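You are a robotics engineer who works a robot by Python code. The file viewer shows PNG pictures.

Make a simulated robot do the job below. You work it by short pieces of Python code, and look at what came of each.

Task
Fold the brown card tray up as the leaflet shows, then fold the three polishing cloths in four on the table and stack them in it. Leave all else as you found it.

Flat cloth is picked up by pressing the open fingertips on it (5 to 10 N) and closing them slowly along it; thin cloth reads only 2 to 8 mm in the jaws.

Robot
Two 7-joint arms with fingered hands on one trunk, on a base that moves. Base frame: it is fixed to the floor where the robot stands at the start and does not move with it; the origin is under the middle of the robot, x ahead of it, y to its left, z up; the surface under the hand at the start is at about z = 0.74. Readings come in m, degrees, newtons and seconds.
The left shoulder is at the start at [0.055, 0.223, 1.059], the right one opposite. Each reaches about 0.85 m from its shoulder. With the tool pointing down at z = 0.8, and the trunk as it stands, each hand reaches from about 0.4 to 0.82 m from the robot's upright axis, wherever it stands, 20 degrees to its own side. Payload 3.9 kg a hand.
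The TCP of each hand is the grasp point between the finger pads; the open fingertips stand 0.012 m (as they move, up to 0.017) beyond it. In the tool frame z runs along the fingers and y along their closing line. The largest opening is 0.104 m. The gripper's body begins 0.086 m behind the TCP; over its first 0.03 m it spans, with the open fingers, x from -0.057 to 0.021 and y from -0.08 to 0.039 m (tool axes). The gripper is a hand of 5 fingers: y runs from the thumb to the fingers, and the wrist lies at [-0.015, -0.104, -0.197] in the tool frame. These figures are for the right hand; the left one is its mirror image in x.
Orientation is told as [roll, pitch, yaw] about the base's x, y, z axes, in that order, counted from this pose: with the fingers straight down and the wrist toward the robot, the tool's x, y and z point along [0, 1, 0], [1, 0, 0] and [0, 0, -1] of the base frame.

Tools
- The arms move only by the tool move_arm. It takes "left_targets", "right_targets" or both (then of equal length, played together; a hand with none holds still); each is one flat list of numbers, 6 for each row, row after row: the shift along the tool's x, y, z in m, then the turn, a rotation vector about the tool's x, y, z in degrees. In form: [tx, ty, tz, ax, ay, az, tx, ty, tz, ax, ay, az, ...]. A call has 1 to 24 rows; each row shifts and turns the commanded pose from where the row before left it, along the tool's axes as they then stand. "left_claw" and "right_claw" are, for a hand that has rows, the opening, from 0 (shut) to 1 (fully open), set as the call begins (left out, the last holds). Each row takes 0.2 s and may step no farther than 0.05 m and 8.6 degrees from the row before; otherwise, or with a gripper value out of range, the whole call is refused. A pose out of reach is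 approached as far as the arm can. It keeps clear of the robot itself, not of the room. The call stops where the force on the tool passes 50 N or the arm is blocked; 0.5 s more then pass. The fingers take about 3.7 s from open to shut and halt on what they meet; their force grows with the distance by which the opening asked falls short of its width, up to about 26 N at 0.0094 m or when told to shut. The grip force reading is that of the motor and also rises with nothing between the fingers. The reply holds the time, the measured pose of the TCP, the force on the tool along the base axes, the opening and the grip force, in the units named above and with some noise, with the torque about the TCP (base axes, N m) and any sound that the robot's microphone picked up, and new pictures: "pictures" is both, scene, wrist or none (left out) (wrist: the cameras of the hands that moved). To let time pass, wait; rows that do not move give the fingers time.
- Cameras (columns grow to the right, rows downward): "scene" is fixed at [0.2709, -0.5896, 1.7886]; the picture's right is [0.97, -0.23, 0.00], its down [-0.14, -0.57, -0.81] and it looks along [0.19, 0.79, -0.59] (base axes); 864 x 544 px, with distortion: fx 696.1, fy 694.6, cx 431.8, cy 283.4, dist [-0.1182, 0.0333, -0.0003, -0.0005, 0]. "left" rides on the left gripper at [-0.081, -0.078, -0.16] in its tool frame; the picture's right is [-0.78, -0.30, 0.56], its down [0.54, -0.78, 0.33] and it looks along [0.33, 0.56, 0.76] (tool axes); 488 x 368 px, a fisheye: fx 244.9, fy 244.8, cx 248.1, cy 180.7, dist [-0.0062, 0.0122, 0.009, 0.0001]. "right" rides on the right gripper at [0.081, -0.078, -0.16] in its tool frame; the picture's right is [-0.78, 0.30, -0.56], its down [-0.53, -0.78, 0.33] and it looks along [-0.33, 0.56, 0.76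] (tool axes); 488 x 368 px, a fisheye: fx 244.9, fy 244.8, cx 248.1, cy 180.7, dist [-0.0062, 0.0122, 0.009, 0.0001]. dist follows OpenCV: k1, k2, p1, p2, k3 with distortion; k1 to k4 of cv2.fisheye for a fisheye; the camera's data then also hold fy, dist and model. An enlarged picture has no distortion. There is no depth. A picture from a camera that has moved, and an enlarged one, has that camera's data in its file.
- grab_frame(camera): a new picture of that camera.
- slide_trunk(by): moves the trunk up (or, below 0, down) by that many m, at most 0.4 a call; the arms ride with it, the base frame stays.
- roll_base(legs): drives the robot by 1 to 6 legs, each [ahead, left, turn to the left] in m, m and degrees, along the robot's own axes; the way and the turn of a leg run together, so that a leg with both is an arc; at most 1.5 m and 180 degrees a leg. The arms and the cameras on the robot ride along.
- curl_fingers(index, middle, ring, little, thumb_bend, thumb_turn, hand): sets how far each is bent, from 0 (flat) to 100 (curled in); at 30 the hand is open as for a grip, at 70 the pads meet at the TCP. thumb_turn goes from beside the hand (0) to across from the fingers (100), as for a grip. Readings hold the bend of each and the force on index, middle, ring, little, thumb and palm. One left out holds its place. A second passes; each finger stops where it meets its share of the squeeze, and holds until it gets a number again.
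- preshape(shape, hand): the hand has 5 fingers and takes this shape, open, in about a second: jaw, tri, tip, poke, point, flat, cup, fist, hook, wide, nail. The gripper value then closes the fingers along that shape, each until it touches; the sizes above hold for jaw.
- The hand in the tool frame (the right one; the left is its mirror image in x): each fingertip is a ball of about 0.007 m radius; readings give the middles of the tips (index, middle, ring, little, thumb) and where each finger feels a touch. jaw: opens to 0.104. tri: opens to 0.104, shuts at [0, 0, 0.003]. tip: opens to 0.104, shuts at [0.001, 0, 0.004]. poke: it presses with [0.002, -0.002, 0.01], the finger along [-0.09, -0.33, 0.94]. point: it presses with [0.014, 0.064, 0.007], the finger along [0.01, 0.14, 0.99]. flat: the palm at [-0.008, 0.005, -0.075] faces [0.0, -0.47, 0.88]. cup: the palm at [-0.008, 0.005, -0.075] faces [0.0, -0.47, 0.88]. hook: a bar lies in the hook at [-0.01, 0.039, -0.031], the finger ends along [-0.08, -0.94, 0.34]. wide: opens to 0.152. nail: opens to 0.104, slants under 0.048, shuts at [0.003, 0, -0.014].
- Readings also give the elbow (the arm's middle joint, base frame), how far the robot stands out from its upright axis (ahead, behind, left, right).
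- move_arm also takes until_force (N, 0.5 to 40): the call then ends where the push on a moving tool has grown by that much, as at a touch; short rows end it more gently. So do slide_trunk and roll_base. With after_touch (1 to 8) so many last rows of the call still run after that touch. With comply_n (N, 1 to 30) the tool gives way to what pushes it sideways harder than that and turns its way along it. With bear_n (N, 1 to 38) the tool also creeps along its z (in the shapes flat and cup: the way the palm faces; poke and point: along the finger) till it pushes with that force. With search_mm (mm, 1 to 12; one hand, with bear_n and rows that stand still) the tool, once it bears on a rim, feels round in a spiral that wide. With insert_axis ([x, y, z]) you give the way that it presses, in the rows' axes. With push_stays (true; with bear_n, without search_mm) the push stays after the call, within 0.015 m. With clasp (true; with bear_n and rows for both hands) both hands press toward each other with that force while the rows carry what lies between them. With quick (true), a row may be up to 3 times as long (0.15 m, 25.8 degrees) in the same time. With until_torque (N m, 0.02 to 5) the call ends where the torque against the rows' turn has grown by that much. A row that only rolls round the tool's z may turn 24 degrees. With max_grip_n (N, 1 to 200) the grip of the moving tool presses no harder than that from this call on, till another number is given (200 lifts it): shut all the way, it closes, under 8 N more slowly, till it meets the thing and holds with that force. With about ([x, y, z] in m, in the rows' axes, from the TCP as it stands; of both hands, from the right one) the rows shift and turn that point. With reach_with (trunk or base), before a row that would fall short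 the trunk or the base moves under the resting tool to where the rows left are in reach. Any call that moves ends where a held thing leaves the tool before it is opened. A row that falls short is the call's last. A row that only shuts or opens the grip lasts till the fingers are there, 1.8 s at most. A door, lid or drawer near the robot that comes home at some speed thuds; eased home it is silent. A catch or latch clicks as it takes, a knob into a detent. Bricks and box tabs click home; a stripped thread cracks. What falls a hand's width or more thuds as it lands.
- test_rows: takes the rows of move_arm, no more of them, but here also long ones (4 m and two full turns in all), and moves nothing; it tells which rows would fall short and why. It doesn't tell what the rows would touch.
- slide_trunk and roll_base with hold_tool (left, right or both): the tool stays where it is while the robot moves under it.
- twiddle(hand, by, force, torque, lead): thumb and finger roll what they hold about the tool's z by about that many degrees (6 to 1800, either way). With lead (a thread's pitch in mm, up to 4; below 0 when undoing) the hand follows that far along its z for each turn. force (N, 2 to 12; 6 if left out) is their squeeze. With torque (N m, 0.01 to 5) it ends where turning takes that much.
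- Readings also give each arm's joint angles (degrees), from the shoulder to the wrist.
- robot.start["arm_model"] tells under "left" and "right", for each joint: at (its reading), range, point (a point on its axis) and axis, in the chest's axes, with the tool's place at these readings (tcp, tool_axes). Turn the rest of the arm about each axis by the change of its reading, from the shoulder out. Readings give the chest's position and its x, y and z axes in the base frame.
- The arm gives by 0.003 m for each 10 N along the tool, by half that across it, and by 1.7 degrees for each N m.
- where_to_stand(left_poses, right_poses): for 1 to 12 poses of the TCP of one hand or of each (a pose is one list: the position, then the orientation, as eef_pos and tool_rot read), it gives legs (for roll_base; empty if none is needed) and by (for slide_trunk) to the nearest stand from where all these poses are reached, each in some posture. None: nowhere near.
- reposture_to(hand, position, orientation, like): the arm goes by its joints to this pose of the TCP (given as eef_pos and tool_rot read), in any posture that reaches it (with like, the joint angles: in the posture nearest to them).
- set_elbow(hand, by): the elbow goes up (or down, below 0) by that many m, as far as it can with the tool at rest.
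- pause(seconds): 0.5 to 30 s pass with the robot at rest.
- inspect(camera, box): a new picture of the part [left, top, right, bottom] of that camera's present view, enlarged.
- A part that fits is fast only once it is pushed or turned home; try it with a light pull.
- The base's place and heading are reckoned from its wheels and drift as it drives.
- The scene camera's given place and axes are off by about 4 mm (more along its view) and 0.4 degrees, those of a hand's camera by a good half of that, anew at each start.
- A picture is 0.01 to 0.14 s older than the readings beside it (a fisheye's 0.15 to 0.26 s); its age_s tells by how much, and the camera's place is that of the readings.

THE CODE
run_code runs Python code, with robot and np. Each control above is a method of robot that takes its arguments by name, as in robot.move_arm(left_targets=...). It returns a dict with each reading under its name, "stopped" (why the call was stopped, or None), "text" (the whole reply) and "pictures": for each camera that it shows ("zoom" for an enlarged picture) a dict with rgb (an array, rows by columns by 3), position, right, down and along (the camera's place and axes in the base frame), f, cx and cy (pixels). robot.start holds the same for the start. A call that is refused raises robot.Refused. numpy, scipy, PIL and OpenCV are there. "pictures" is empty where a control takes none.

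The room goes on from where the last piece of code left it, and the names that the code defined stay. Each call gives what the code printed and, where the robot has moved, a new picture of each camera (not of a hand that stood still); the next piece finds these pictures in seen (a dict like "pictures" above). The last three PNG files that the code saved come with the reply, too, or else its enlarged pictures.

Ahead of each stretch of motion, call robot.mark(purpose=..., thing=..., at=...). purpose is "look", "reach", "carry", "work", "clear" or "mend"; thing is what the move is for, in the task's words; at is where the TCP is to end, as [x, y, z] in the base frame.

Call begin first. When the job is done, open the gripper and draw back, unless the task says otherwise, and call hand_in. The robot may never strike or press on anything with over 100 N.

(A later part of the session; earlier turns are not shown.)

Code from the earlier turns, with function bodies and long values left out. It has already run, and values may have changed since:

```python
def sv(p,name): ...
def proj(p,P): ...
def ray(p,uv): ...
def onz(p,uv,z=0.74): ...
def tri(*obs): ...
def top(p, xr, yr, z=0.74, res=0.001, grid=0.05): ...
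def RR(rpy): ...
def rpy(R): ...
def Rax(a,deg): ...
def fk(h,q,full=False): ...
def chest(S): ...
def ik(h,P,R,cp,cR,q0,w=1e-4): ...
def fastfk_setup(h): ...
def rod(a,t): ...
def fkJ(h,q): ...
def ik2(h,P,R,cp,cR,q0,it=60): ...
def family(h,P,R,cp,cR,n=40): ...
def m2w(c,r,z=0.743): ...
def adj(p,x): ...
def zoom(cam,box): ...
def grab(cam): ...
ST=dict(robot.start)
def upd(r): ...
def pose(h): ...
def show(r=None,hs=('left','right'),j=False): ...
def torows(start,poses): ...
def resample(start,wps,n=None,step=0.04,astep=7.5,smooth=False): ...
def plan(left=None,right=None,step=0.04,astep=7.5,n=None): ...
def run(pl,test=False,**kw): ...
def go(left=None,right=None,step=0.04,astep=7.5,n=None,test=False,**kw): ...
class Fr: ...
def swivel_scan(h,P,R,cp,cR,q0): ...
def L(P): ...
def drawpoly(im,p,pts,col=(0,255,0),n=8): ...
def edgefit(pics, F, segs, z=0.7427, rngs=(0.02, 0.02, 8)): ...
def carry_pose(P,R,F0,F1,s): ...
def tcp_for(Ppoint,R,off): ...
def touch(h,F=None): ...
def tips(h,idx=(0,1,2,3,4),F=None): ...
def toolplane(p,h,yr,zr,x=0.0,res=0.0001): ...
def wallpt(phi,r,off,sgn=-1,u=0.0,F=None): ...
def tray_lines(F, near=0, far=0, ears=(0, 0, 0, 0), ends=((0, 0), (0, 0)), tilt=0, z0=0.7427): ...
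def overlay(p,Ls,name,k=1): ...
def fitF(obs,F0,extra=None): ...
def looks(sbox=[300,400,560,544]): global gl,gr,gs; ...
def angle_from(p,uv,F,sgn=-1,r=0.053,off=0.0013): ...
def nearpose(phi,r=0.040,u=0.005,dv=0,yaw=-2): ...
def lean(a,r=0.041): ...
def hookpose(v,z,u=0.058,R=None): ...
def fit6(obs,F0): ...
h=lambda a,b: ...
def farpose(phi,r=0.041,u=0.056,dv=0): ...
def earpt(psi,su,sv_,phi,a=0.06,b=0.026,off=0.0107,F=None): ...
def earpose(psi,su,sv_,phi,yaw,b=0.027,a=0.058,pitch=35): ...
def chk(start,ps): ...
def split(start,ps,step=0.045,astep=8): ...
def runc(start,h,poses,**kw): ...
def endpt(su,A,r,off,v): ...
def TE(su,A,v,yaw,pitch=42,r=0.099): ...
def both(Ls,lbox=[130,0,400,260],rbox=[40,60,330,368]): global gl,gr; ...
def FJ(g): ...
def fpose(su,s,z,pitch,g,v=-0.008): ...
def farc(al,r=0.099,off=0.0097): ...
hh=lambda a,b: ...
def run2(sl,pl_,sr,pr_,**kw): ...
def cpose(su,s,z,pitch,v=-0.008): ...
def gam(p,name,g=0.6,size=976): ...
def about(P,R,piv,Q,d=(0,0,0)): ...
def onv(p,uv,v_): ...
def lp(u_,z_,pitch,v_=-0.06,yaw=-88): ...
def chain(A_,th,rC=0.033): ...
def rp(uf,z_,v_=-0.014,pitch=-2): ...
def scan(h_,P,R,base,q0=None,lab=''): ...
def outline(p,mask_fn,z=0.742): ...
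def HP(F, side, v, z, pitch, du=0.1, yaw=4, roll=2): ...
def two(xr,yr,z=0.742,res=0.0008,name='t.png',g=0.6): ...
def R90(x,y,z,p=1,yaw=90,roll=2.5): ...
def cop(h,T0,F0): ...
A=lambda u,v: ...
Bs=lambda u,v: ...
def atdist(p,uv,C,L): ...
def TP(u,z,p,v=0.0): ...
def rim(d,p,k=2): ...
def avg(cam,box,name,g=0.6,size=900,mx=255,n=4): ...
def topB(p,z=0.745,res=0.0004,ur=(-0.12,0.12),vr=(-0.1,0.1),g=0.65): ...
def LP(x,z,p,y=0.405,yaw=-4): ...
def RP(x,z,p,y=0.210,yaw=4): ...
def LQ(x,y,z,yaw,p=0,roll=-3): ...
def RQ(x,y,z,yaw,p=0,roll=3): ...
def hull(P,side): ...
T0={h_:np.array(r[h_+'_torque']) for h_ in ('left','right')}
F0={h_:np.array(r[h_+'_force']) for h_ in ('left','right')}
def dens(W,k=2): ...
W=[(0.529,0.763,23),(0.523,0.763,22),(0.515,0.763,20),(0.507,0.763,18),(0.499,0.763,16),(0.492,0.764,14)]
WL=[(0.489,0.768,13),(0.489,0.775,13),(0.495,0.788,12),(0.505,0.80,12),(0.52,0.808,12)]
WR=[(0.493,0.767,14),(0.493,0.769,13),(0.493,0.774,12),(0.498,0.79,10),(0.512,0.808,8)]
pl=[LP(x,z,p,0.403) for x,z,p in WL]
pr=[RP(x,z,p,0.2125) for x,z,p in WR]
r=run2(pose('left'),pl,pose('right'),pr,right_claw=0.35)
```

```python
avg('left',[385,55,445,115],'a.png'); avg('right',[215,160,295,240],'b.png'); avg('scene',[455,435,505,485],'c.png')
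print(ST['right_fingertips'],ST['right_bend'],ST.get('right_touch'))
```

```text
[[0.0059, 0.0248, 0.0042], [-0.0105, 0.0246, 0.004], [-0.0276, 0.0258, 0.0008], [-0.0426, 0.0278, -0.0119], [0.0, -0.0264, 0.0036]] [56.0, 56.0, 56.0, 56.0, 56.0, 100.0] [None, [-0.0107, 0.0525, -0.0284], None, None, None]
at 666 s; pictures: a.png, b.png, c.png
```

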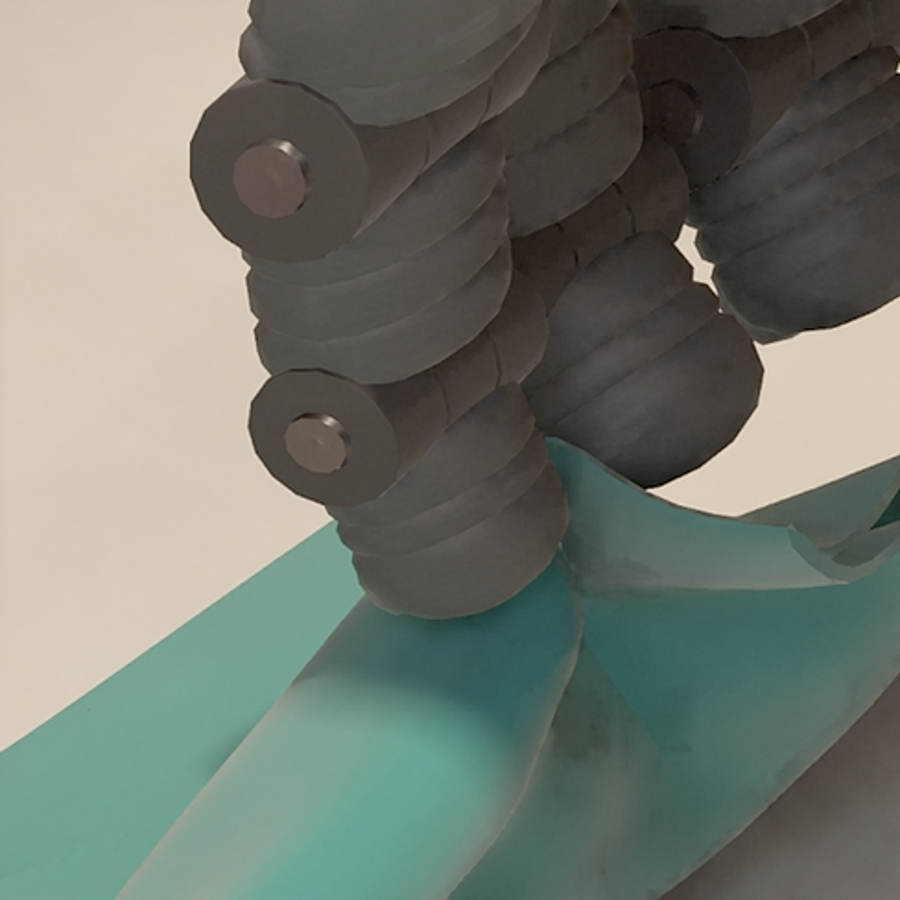

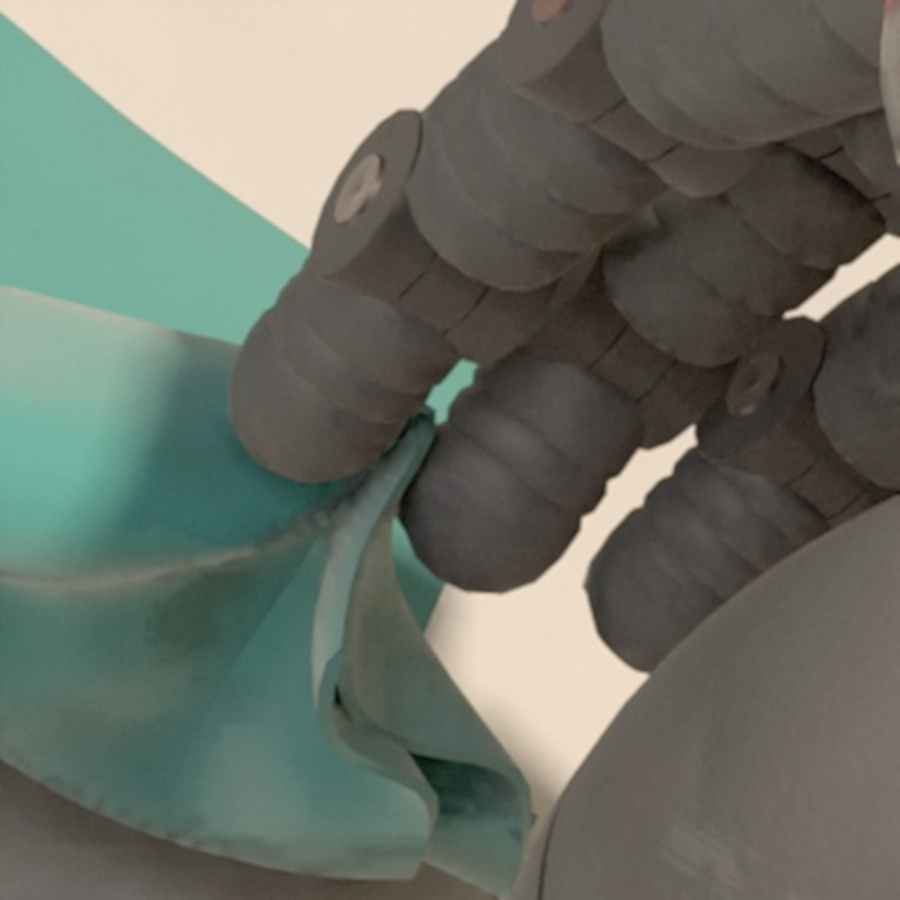

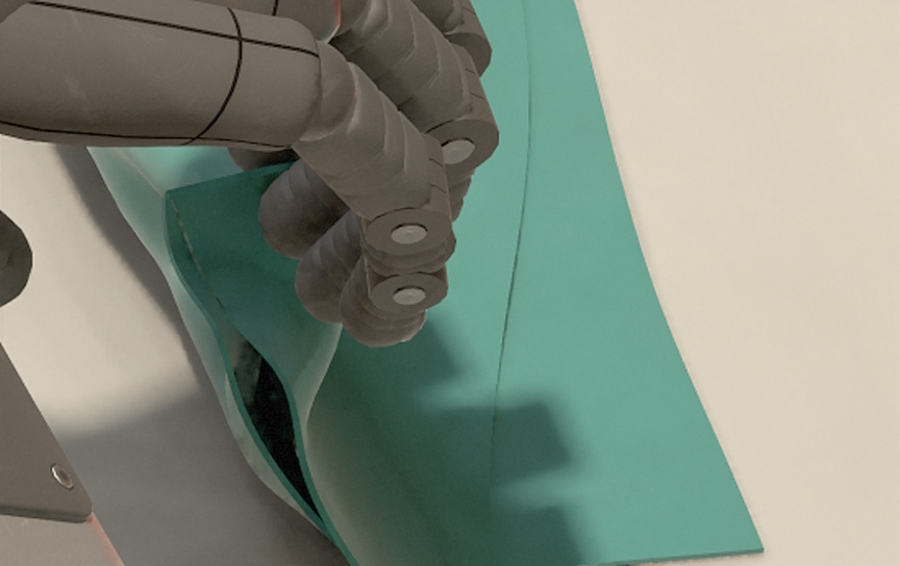

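```python
robot.mark(purpose='mend',thing='teal polishing cloth',at=[0.484,0.2125,0.78])
r=go(right=[RP(0.484,0.78,8,0.2125)],n=3); show(r,('right',))
r=robot.curl_fingers(hand='right',middle=72,ring=72,little=72); upd(r); show(r,('right',))
print(np.round(ST['right_fingertips'],3).tolist())
avg('scene',[410,370,550,510],'c.png'); avg('left',[360,40,488,190],'a.png'); avg('right',[170,150,300,280],'b.png')
```

```text
> right joints allow a turn about the tool's z of: [70.0, -260.0]
  > stops so far: 2
right t 666.9 [0.485, 0.2125, 0.7803] [2.5, -8.0, 3.8] F [-0.5, 0.1, 0.7] gap 0.0366 ff [0.0, 0.1, 0.1, 0.0, 0.0, 0.0]
  > stops so far: 2
right t 667.8 [0.4844, 0.2126, 0.7802] [2.5, -7.9, 3.8] F [-0.3, 0.2, 0.8] gap 0.0366 ff [0.0, 0.0, 0.1, 0.1, 0.0, 0.1]
[[0.006, 0.025, 0.004], [-0.011, 0.003, 0.001], [-0.027, 0.003, -0.003], [-0.041, 0.006, -0.015], [0.0, -0.026, 0.004]]
at 668 s; pictures: scene, right, c.png, a.png, b.png
```

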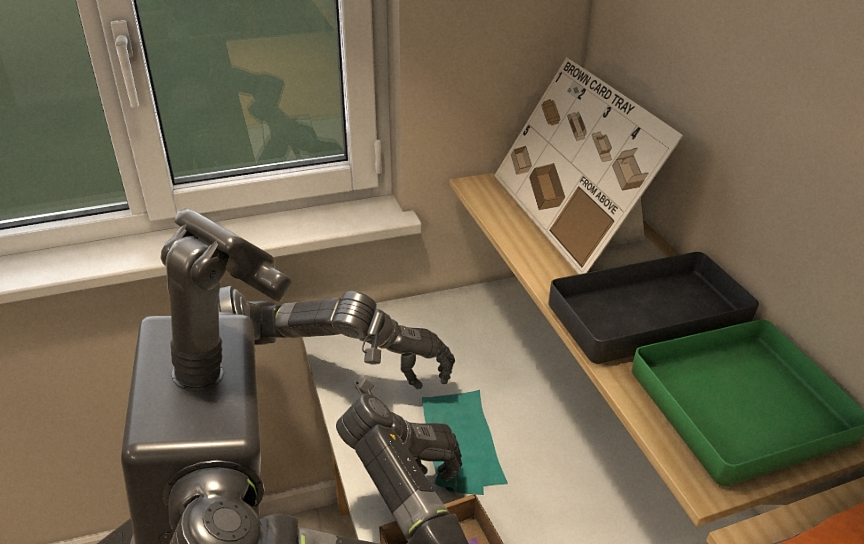

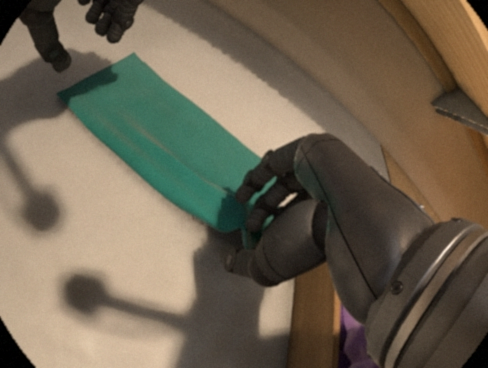

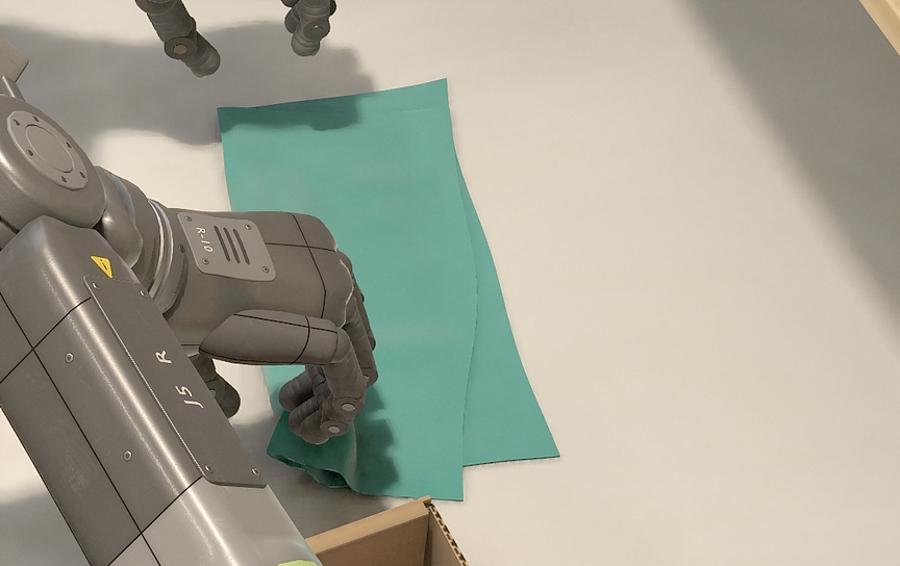

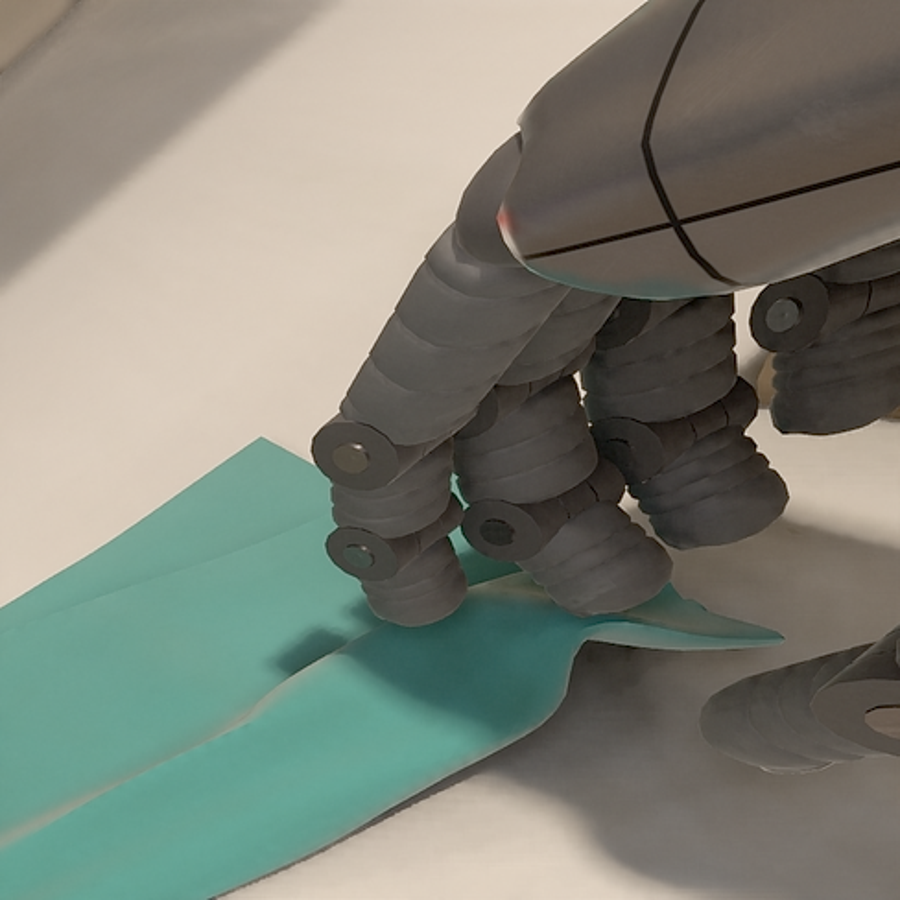

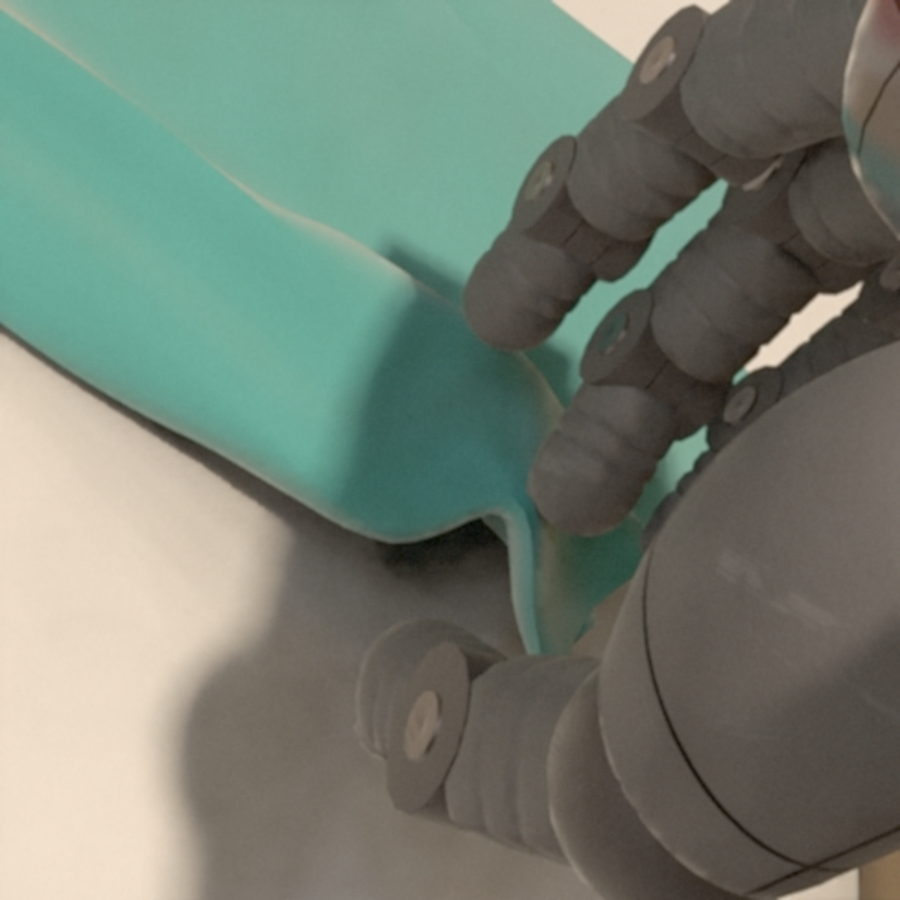

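```python
robot.mark(purpose='clear',thing='teal polishing cloth',at=[0.505,0.2,0.825])
r=go(right=[RP(0.488,0.80,7,0.21),RP(0.505,0.825,5,0.2)],n=3); show(r,('right',))
two((0.44,0.68),(0.10,0.46),res=0.0007,z=0.744)
avg('scene',[410,370,550,510],'c.png'); avg('left',[360,40,488,190],'a.png')
```

```text
> right joints allow a turn about the tool's z of: [80.0, -250.0]
  > stops so far: 2
right t 668.9 [0.5049, 0.2001, 0.8255] [2.5, -5.0, 4.3] F [-0.3, 0.3, 0.5] gap 0.0366 ff [0.1, 0.1, 0.1, 0.1, 0.1, 0.0]
at 669 s; pictures: scene, right, t.png, c.png, a.png
```

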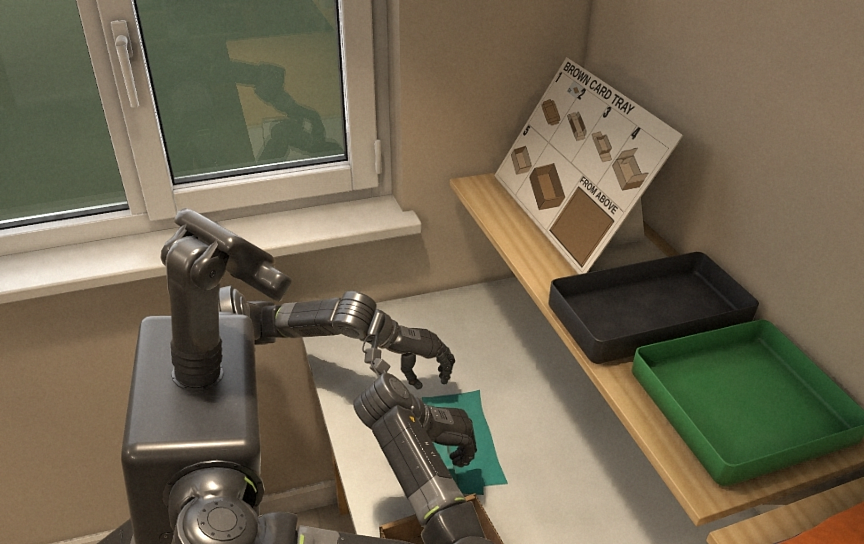

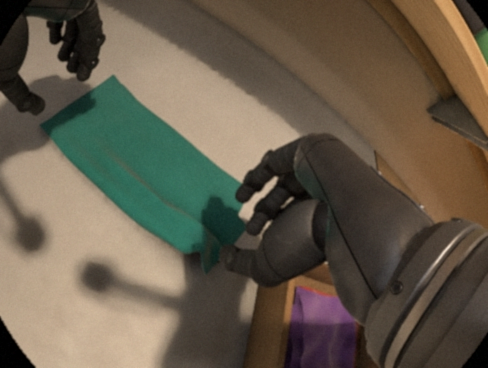

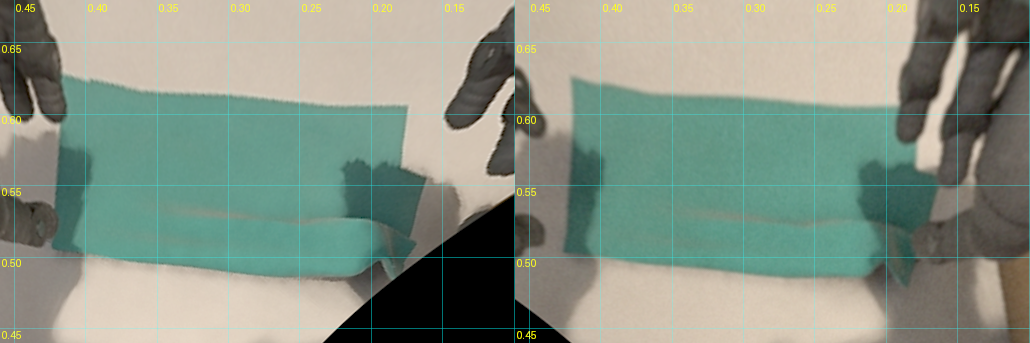

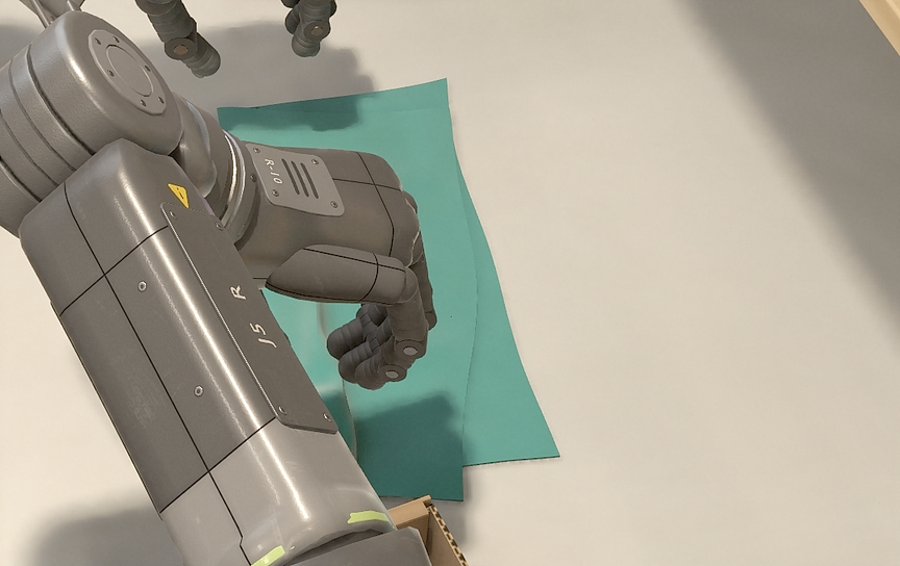

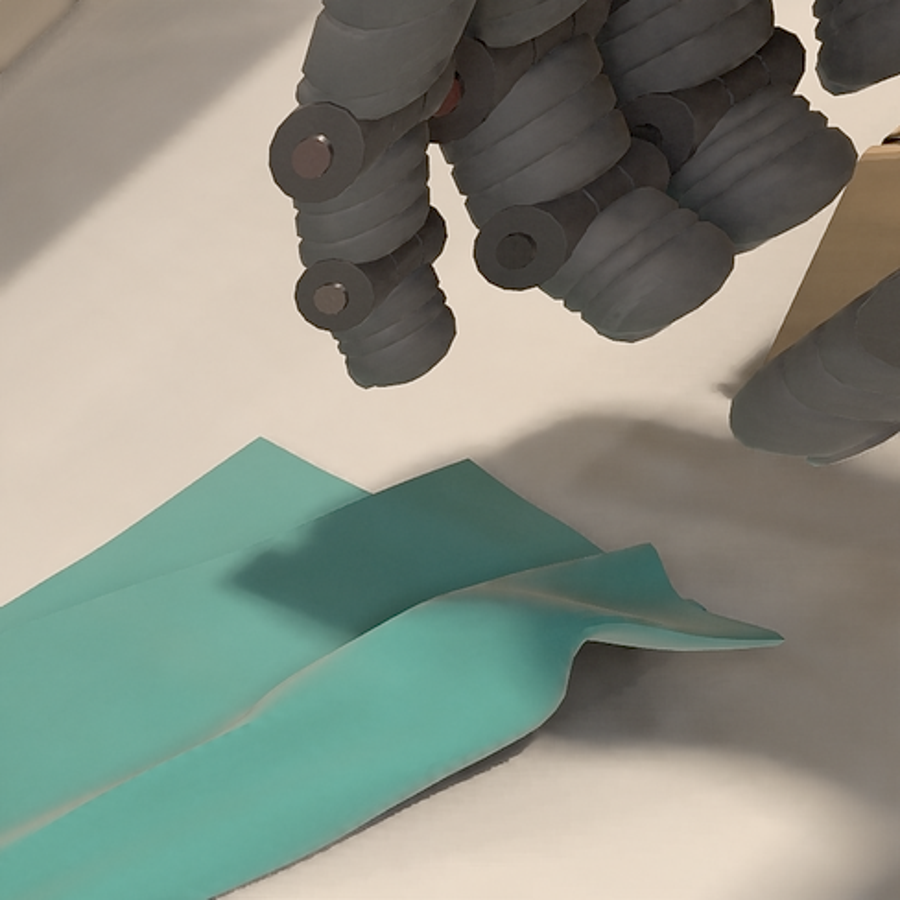

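```python
def TH(x,y,z,p=11,tip=np.array([0,-0.0264,0.0036])):
    P,Rm=R90(0,0,0,p)
    return (np.array([x,y,z])-Rm@tip,Rm)
pr=[RQ(0.525,0.2,0.82,45,8,2.5),TH(0.547,0.170,0.785),TH(0.547,0.170,0.755)]
pl=[LP(0.56,0.812,14,0.46),LP(0.61,0.815,16,0.51),LP(0.63,0.815,16,0.52)]
print(pr[-1][0])
t=go(left=pl,right=pr,n=15,test=True)
robot.mark(purpose='mend',thing='teal polishing cloth',at=list(np.round(pr[-1][0],3)))
if 'every row' in t['text']:
    r=go(left=pl,right=pr,n=15,right_claw=0.35); show(r,j=True); print(r['stopped'])
    P,Rm=pose('right'); print(np.round(P+np.array(ST['right_fingertips'])@Rm.T,4))
    avg('right',[170,190,300,320],'b.png'); two((0.46,0.66),(0.10,0.30),res=0.0004,z=0.743)
```

```text
[0.5472 0.1952 0.7636]
15 rows; test: every row is in reach
left fingertips at the last pose, as now bent (base frame): [[0.655, 0.511, 0.819], [0.656, 0.528, 0.819], [0.657, 0.544, 0.822], [0.657, 0.561, 0.834], [0.606, 0.521, 0.806]]
right fingertips at the last pose, as now bent (base frame): [[0.541, 0.221, 0.764], [0.558, 0.198, 0.763], [0.574, 0.198, 0.766], [0.588, 0.198, 0.777], [0.547, 0.17, 0.755]]
  > left joints allow a turn about the tool's z of: [190.0, -80.0]
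  > right joints allow a turn about the tool's z of: [190.0, -140.0]
  > stops so far: 2
left t 672.4 [0.6303, 0.5191, 0.8158] [-2.5, -15.8, -4.2] F [-0.6, -0.3, -0.1] gap 0.0358 ff [0.1, 0.0, 0.0, 0.0, 0.1, 0.0] q [22.9, 55.2, -5.7, 110.5, 46.6, -59.0, 19.3] el [0.203, 0.642, 0.883]
right t 672.4 [0.5469, 0.1951, 0.7629] [2.6, -11.1, 89.9] F [-0.3, 0.4, 0.9] gap 0.0358 ff [0.0, 0.1, 0.1, 0.0, 0.1, 0.0] q [78.3, 27.6, -83.6, 91.5, 101.8, -47.1, -38.9] el [0.416, -0.207, 0.958]
None
[[0.5409 0.2202 0.7638]
 [0.5576 0.2205 0.7638]
 [0.5736 0.2209 0.7655]
 [0.589  0.2201 0.7783]
 [0.5467 0.1699 0.7543]]
at 672 s; pictures: scene, right, left, b.png, t.png
```

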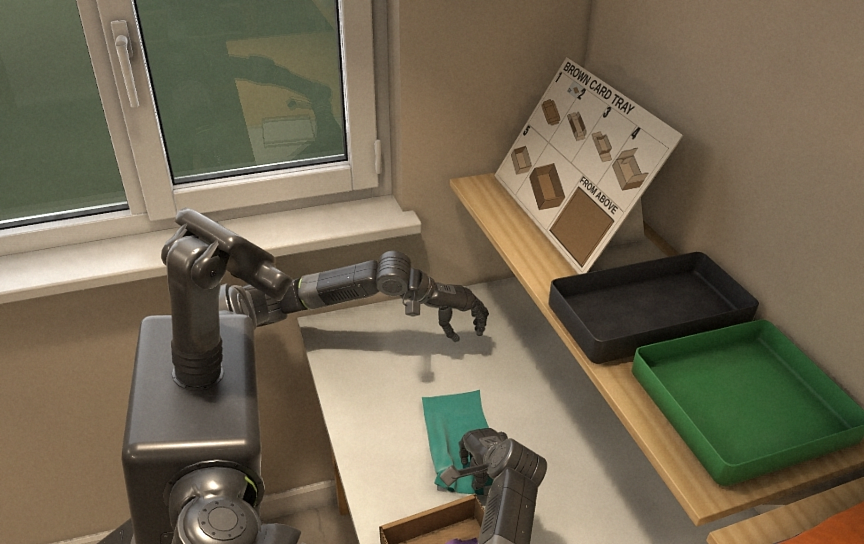

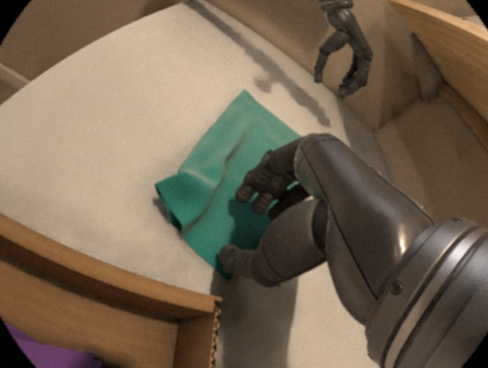

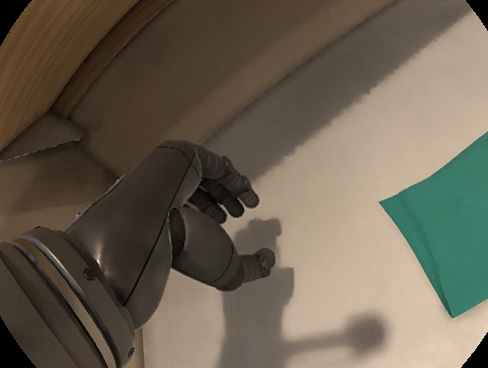

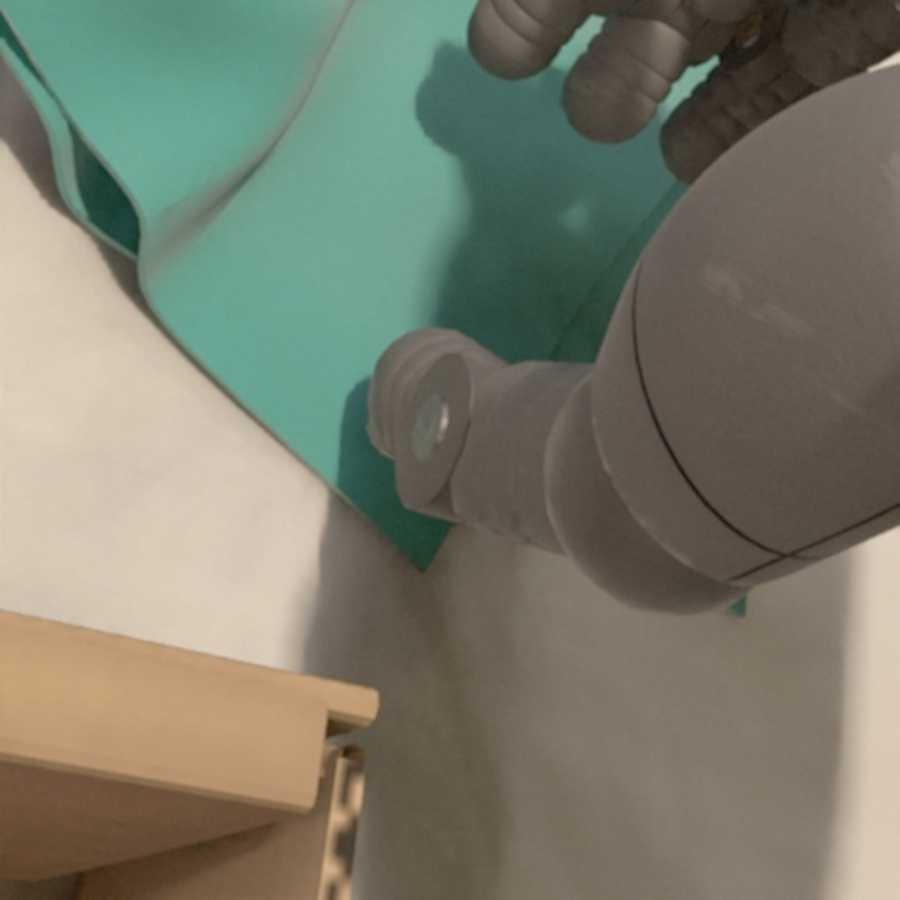

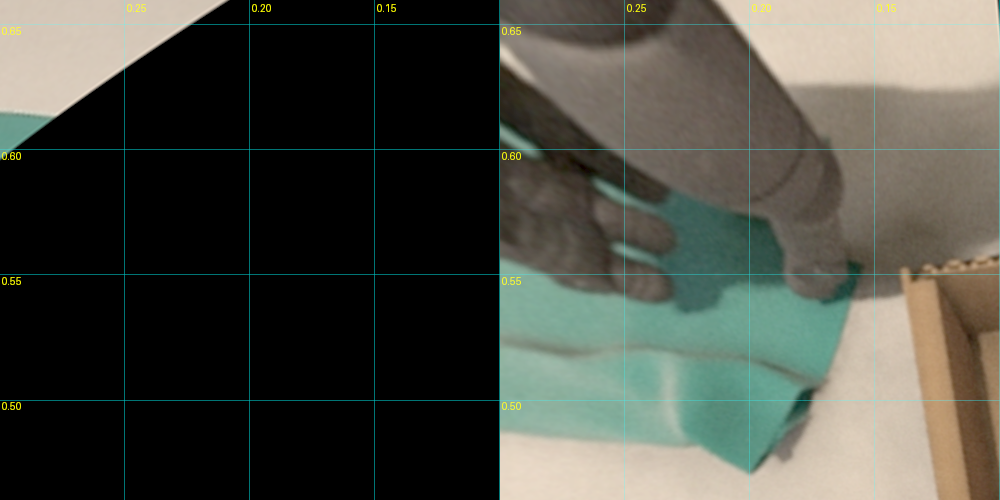

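```python
r=go(right=[TH(0.546,0.165,0.7515)],n=1)
r=robot.move_arm(right_targets=[0]*18,bear_n=3); upd(r); show(r,('right',))
P,Rm=pose('right')
d=Rm.T@np.array([0.005,0,0])
r=robot.move_arm(right_targets=(list(d)+[0,0,0])*6,bear_n=3); upd(r); show(r,('right',)); print(r['stopped'])
avg('right',[120,130,300,320],'b.png'); two((0.46,0.66),(0.10,0.46),res=0.0007,z=0.743); avg('scene',[410,370,550,510],'c.png')
```

```text
> right joints allow a turn about the tool's z of: [190.0, -140.0]
  > stops so far: 2
right t 674.3 [0.5461, 0.1917, 0.7581] [2.5, -11.0, 89.9] F [-0.3, -0.3, 2.6] gap 0.0362 ff [0.1, 0.1, 0.1, 0.0, 0.0, 0.0]
  > right joints allow a turn about the tool's z of: [200.0, -130.0]
  > stops so far: 2
right t 675.9 [0.5765, 0.1908, 0.7583] [2.2, -10.6, 89.9] F [-1.3, -0.3, 4.0] gap 0.0362 ff [0.0, 0.1, 0.1, 0.1, 0.0, 0.0]
None
at 676 s; pictures: scene, right, b.png, t.png, c.png
```

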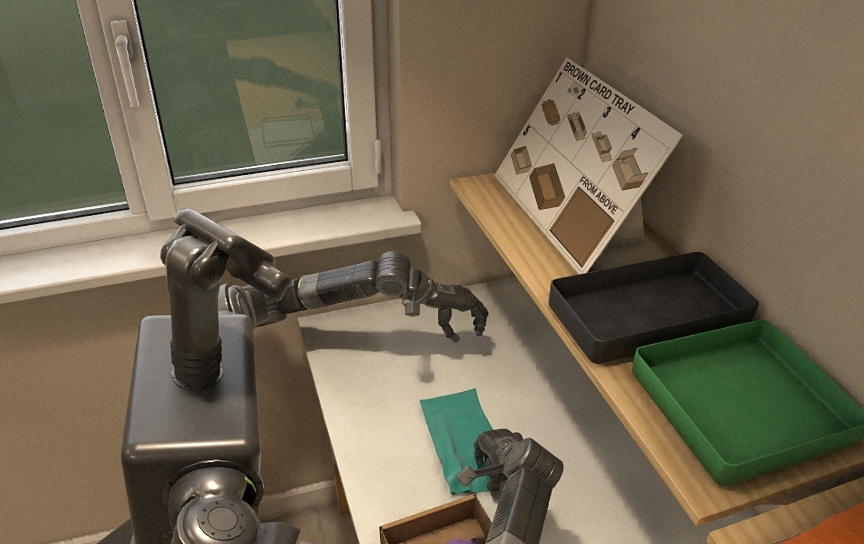

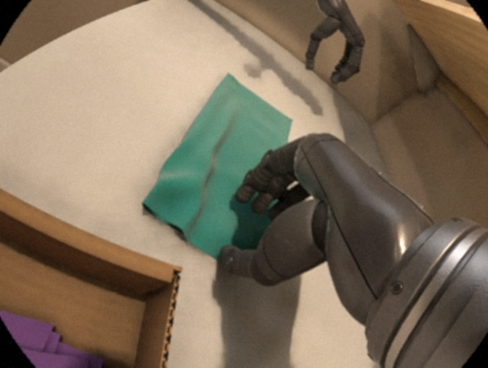

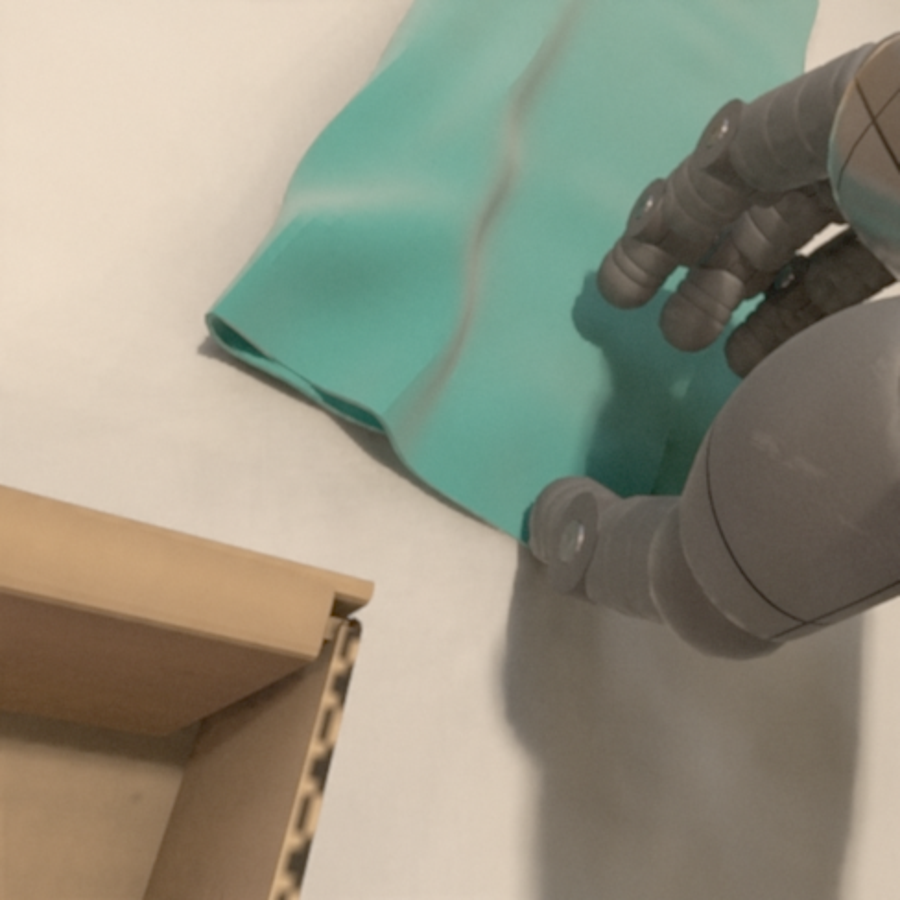

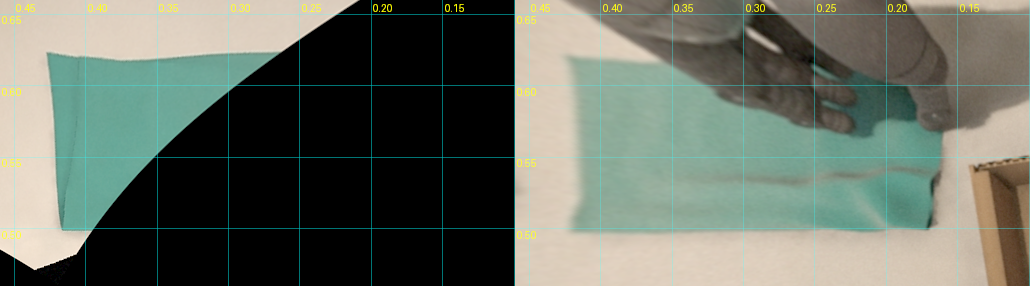

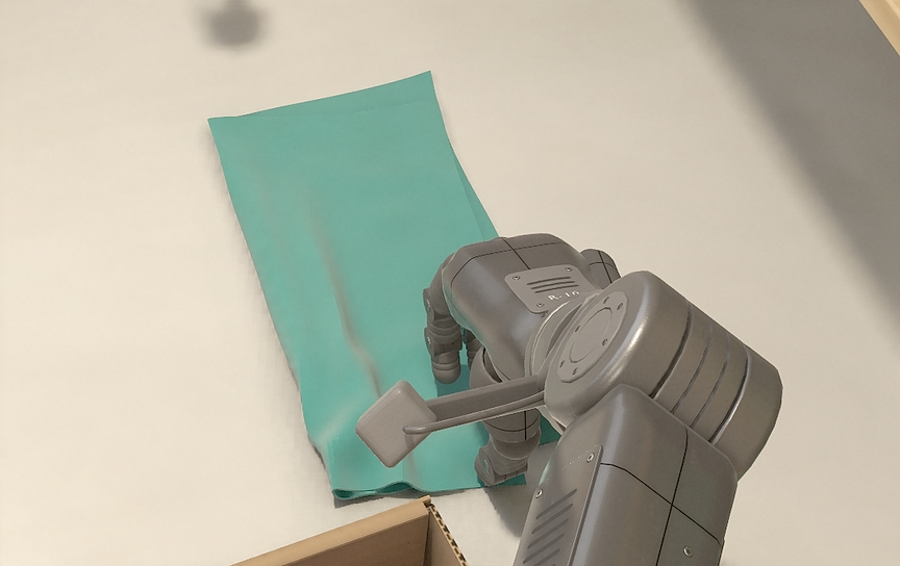

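```python
def TH2(x,y,z,yaw,p=0.1,roll=6,tip=np.array([0,-0.024,0.0036])):
    P,Rm=RQ(0,0,0,yaw,p,roll)
    return (np.array([x,y,z])-Rm@tip,Rm)
pr=[TH2(0.577,0.166,0.765,80,9,3),TH2(0.577,0.166,0.772,45,4,5),TH2(0.576,0.166,0.762,14)]
t=go(right=pr,n=12,test=True)
robot.mark(purpose='mend',thing='teal polishing cloth',at=list(np.round(pr[-1][0],3)))
if 'every row' in t['text']:
    r=go(right=pr,n=12,right_claw=0.3); show(r,('right',),j=True); print(r['stopped'])
    P,Rm=pose('right'); print(np.round(P+np.array(ST['right_fingertips'])@Rm.T,4))
    avg('right',[130,130,320,320],'b.png'); two((0.47,0.67),(0.12,0.32),res=0.0004,z=0.743); avg('scene',[430,420,540,520],'c.png')
```

```text
12 rows; test: every row is in reach
right fingertips at the last pose, as now bent (base frame): [[0.622, 0.184, 0.762], [0.626, 0.168, 0.76], [0.63, 0.152, 0.761], [0.637, 0.137, 0.772], [0.574, 0.166, 0.762]]
  > right joints allow a turn about the tool's z of: [130.0, -190.0]
  > stops so far: 2
right t 678.8 [0.5993, 0.1715, 0.7647] [6.2, 0.0, 14.1] F [-0.2, -0.2, 0.6] gap 0.0324 ff [0.1, 0.0, 0.1, 0.0, 0.0, 0.1] q [80.7, 23.2, -86.5, 103.0, 40.2, -70.5, 72.7] el [0.428, -0.184, 0.966]
None
[[0.6199 0.1835 0.7611]
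 [0.6242 0.1673 0.7593]
 [0.6277 0.1512 0.7611]
 [0.6347 0.1349 0.7717]
 [0.5759 0.166  0.7622]]
at 679 s; pictures: scene, right, b.png, t.png, c.png
```

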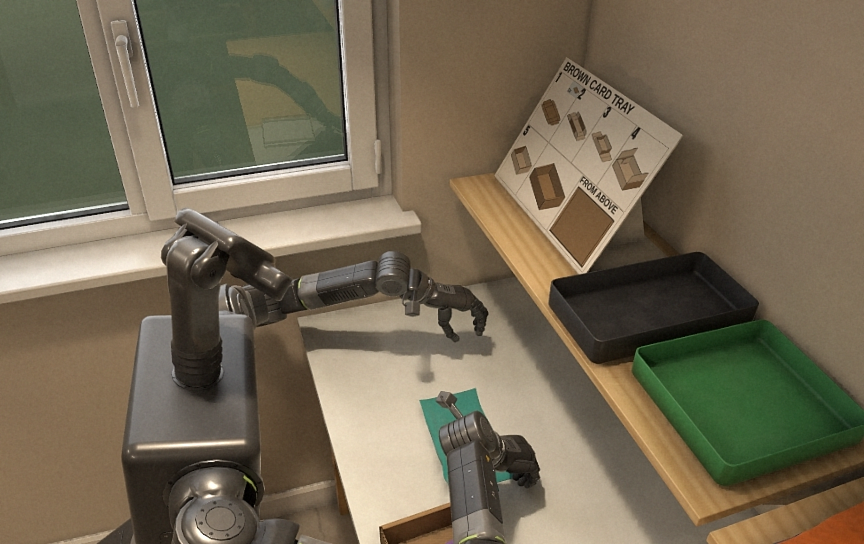

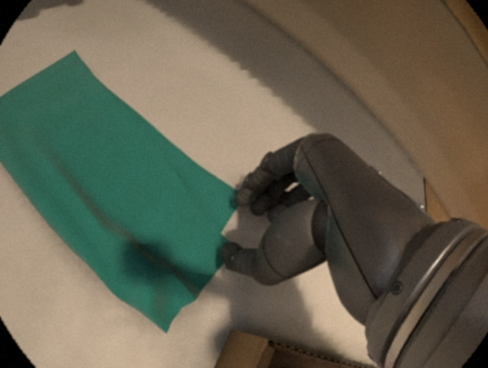

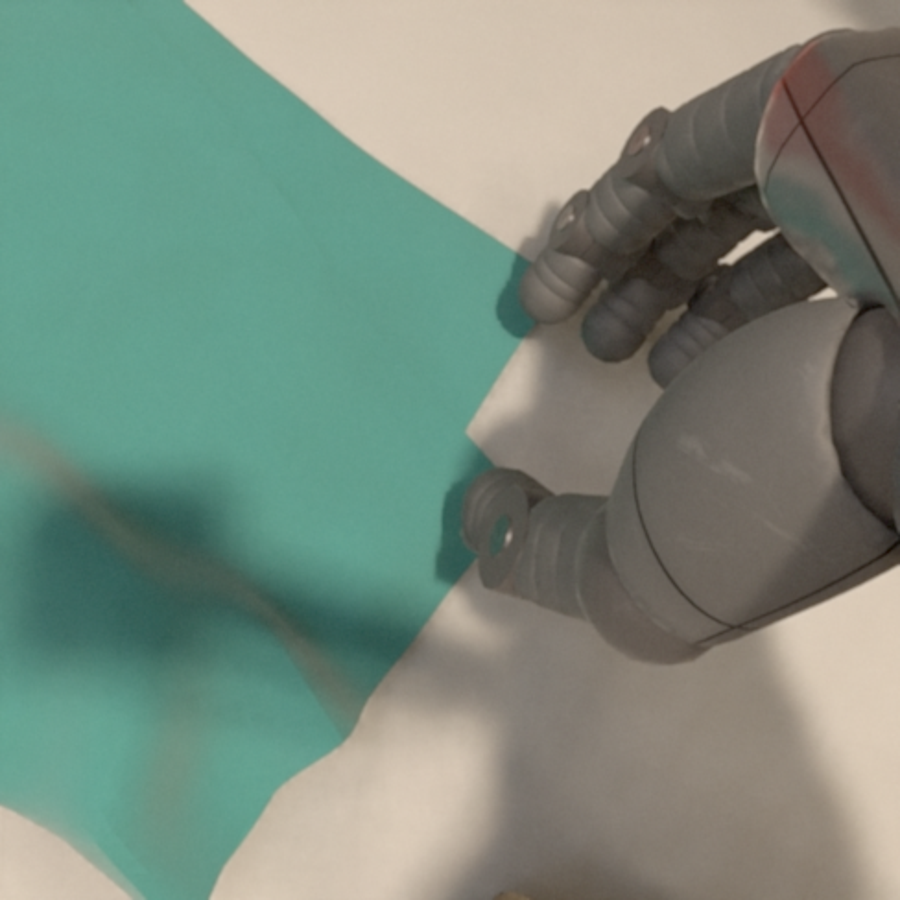

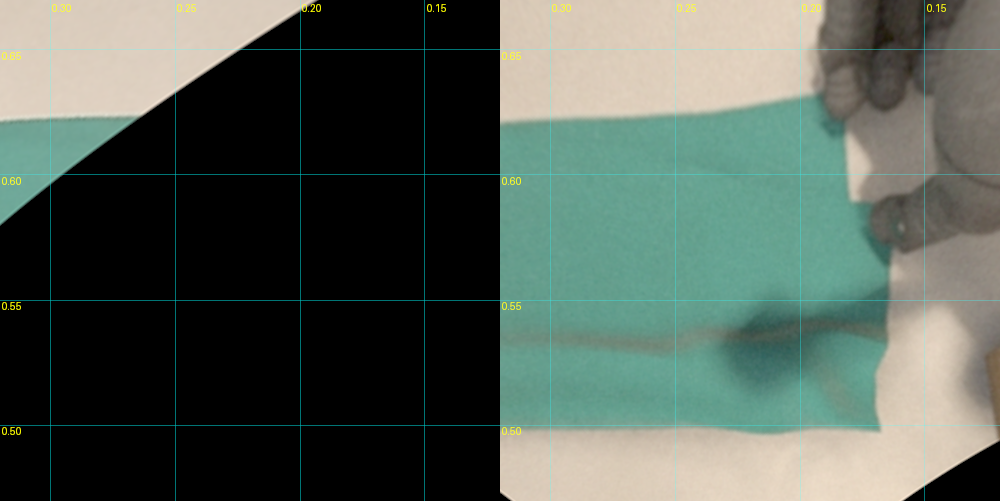

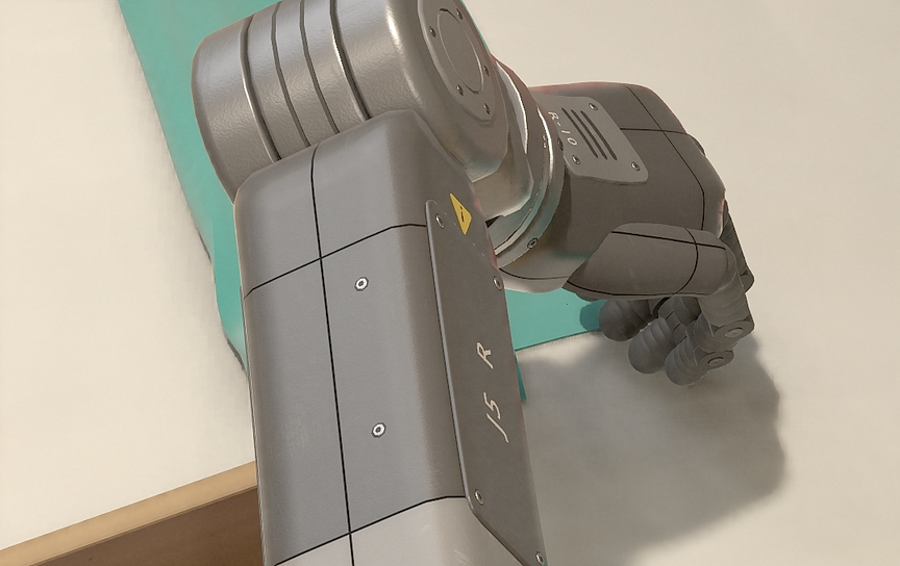

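```python
r=go(right=[TH2(0.580,0.171,0.753,17.5,0.3,-1.5)],n=2); show(r,('right',))
T0['right']=np.array(r['right_torque']); F0['right']=np.array(r['right_force'])
r=robot.move_arm(right_targets=[0]*24,bear_n=5); upd(r); show(r,('right',))
print(cop('right',T0['right'],F0['right']))
P,Rm=pose('right'); print(np.round(P+np.array(ST['right_fingertips'])@Rm.T,4))
avg('right',[170,150,300,280],'b.png')
```

```text
> right joints allow a turn about the tool's z of: [140.0, -150.0]
  > stops so far: 2
right t 679.9 [0.6031, 0.1789, 0.7568] [-1.3, -0.2, 17.6] F [-0.5, 0.2, 0.4] gap 0.0324 ff [0.1, 0.1, 0.0, 0.1, 0.0, 0.0]
  > right joints allow a turn about the tool's z of: [130.0, -150.0]
  > stops so far: 2
right t 680.8 [0.6033, 0.179, 0.7527] [-1.2, -0.3, 17.6] F [-0.5, -0.2, 6.5] gap 0.0325 ff [0.1, 0.0, 0.0, 0.0, 0.0, 0.0]
(np.float64(6.1), 'cop x,y', array([ 0.0003, -0.0171]))
[[0.6233 0.1918 0.7484]
 [0.6286 0.1757 0.7487]
 [0.6329 0.1603 0.7527]
 [0.6404 0.1458 0.7654]
 [0.5804 0.1718 0.7501]]
at 681 s; pictures: scene, right, b.png
```

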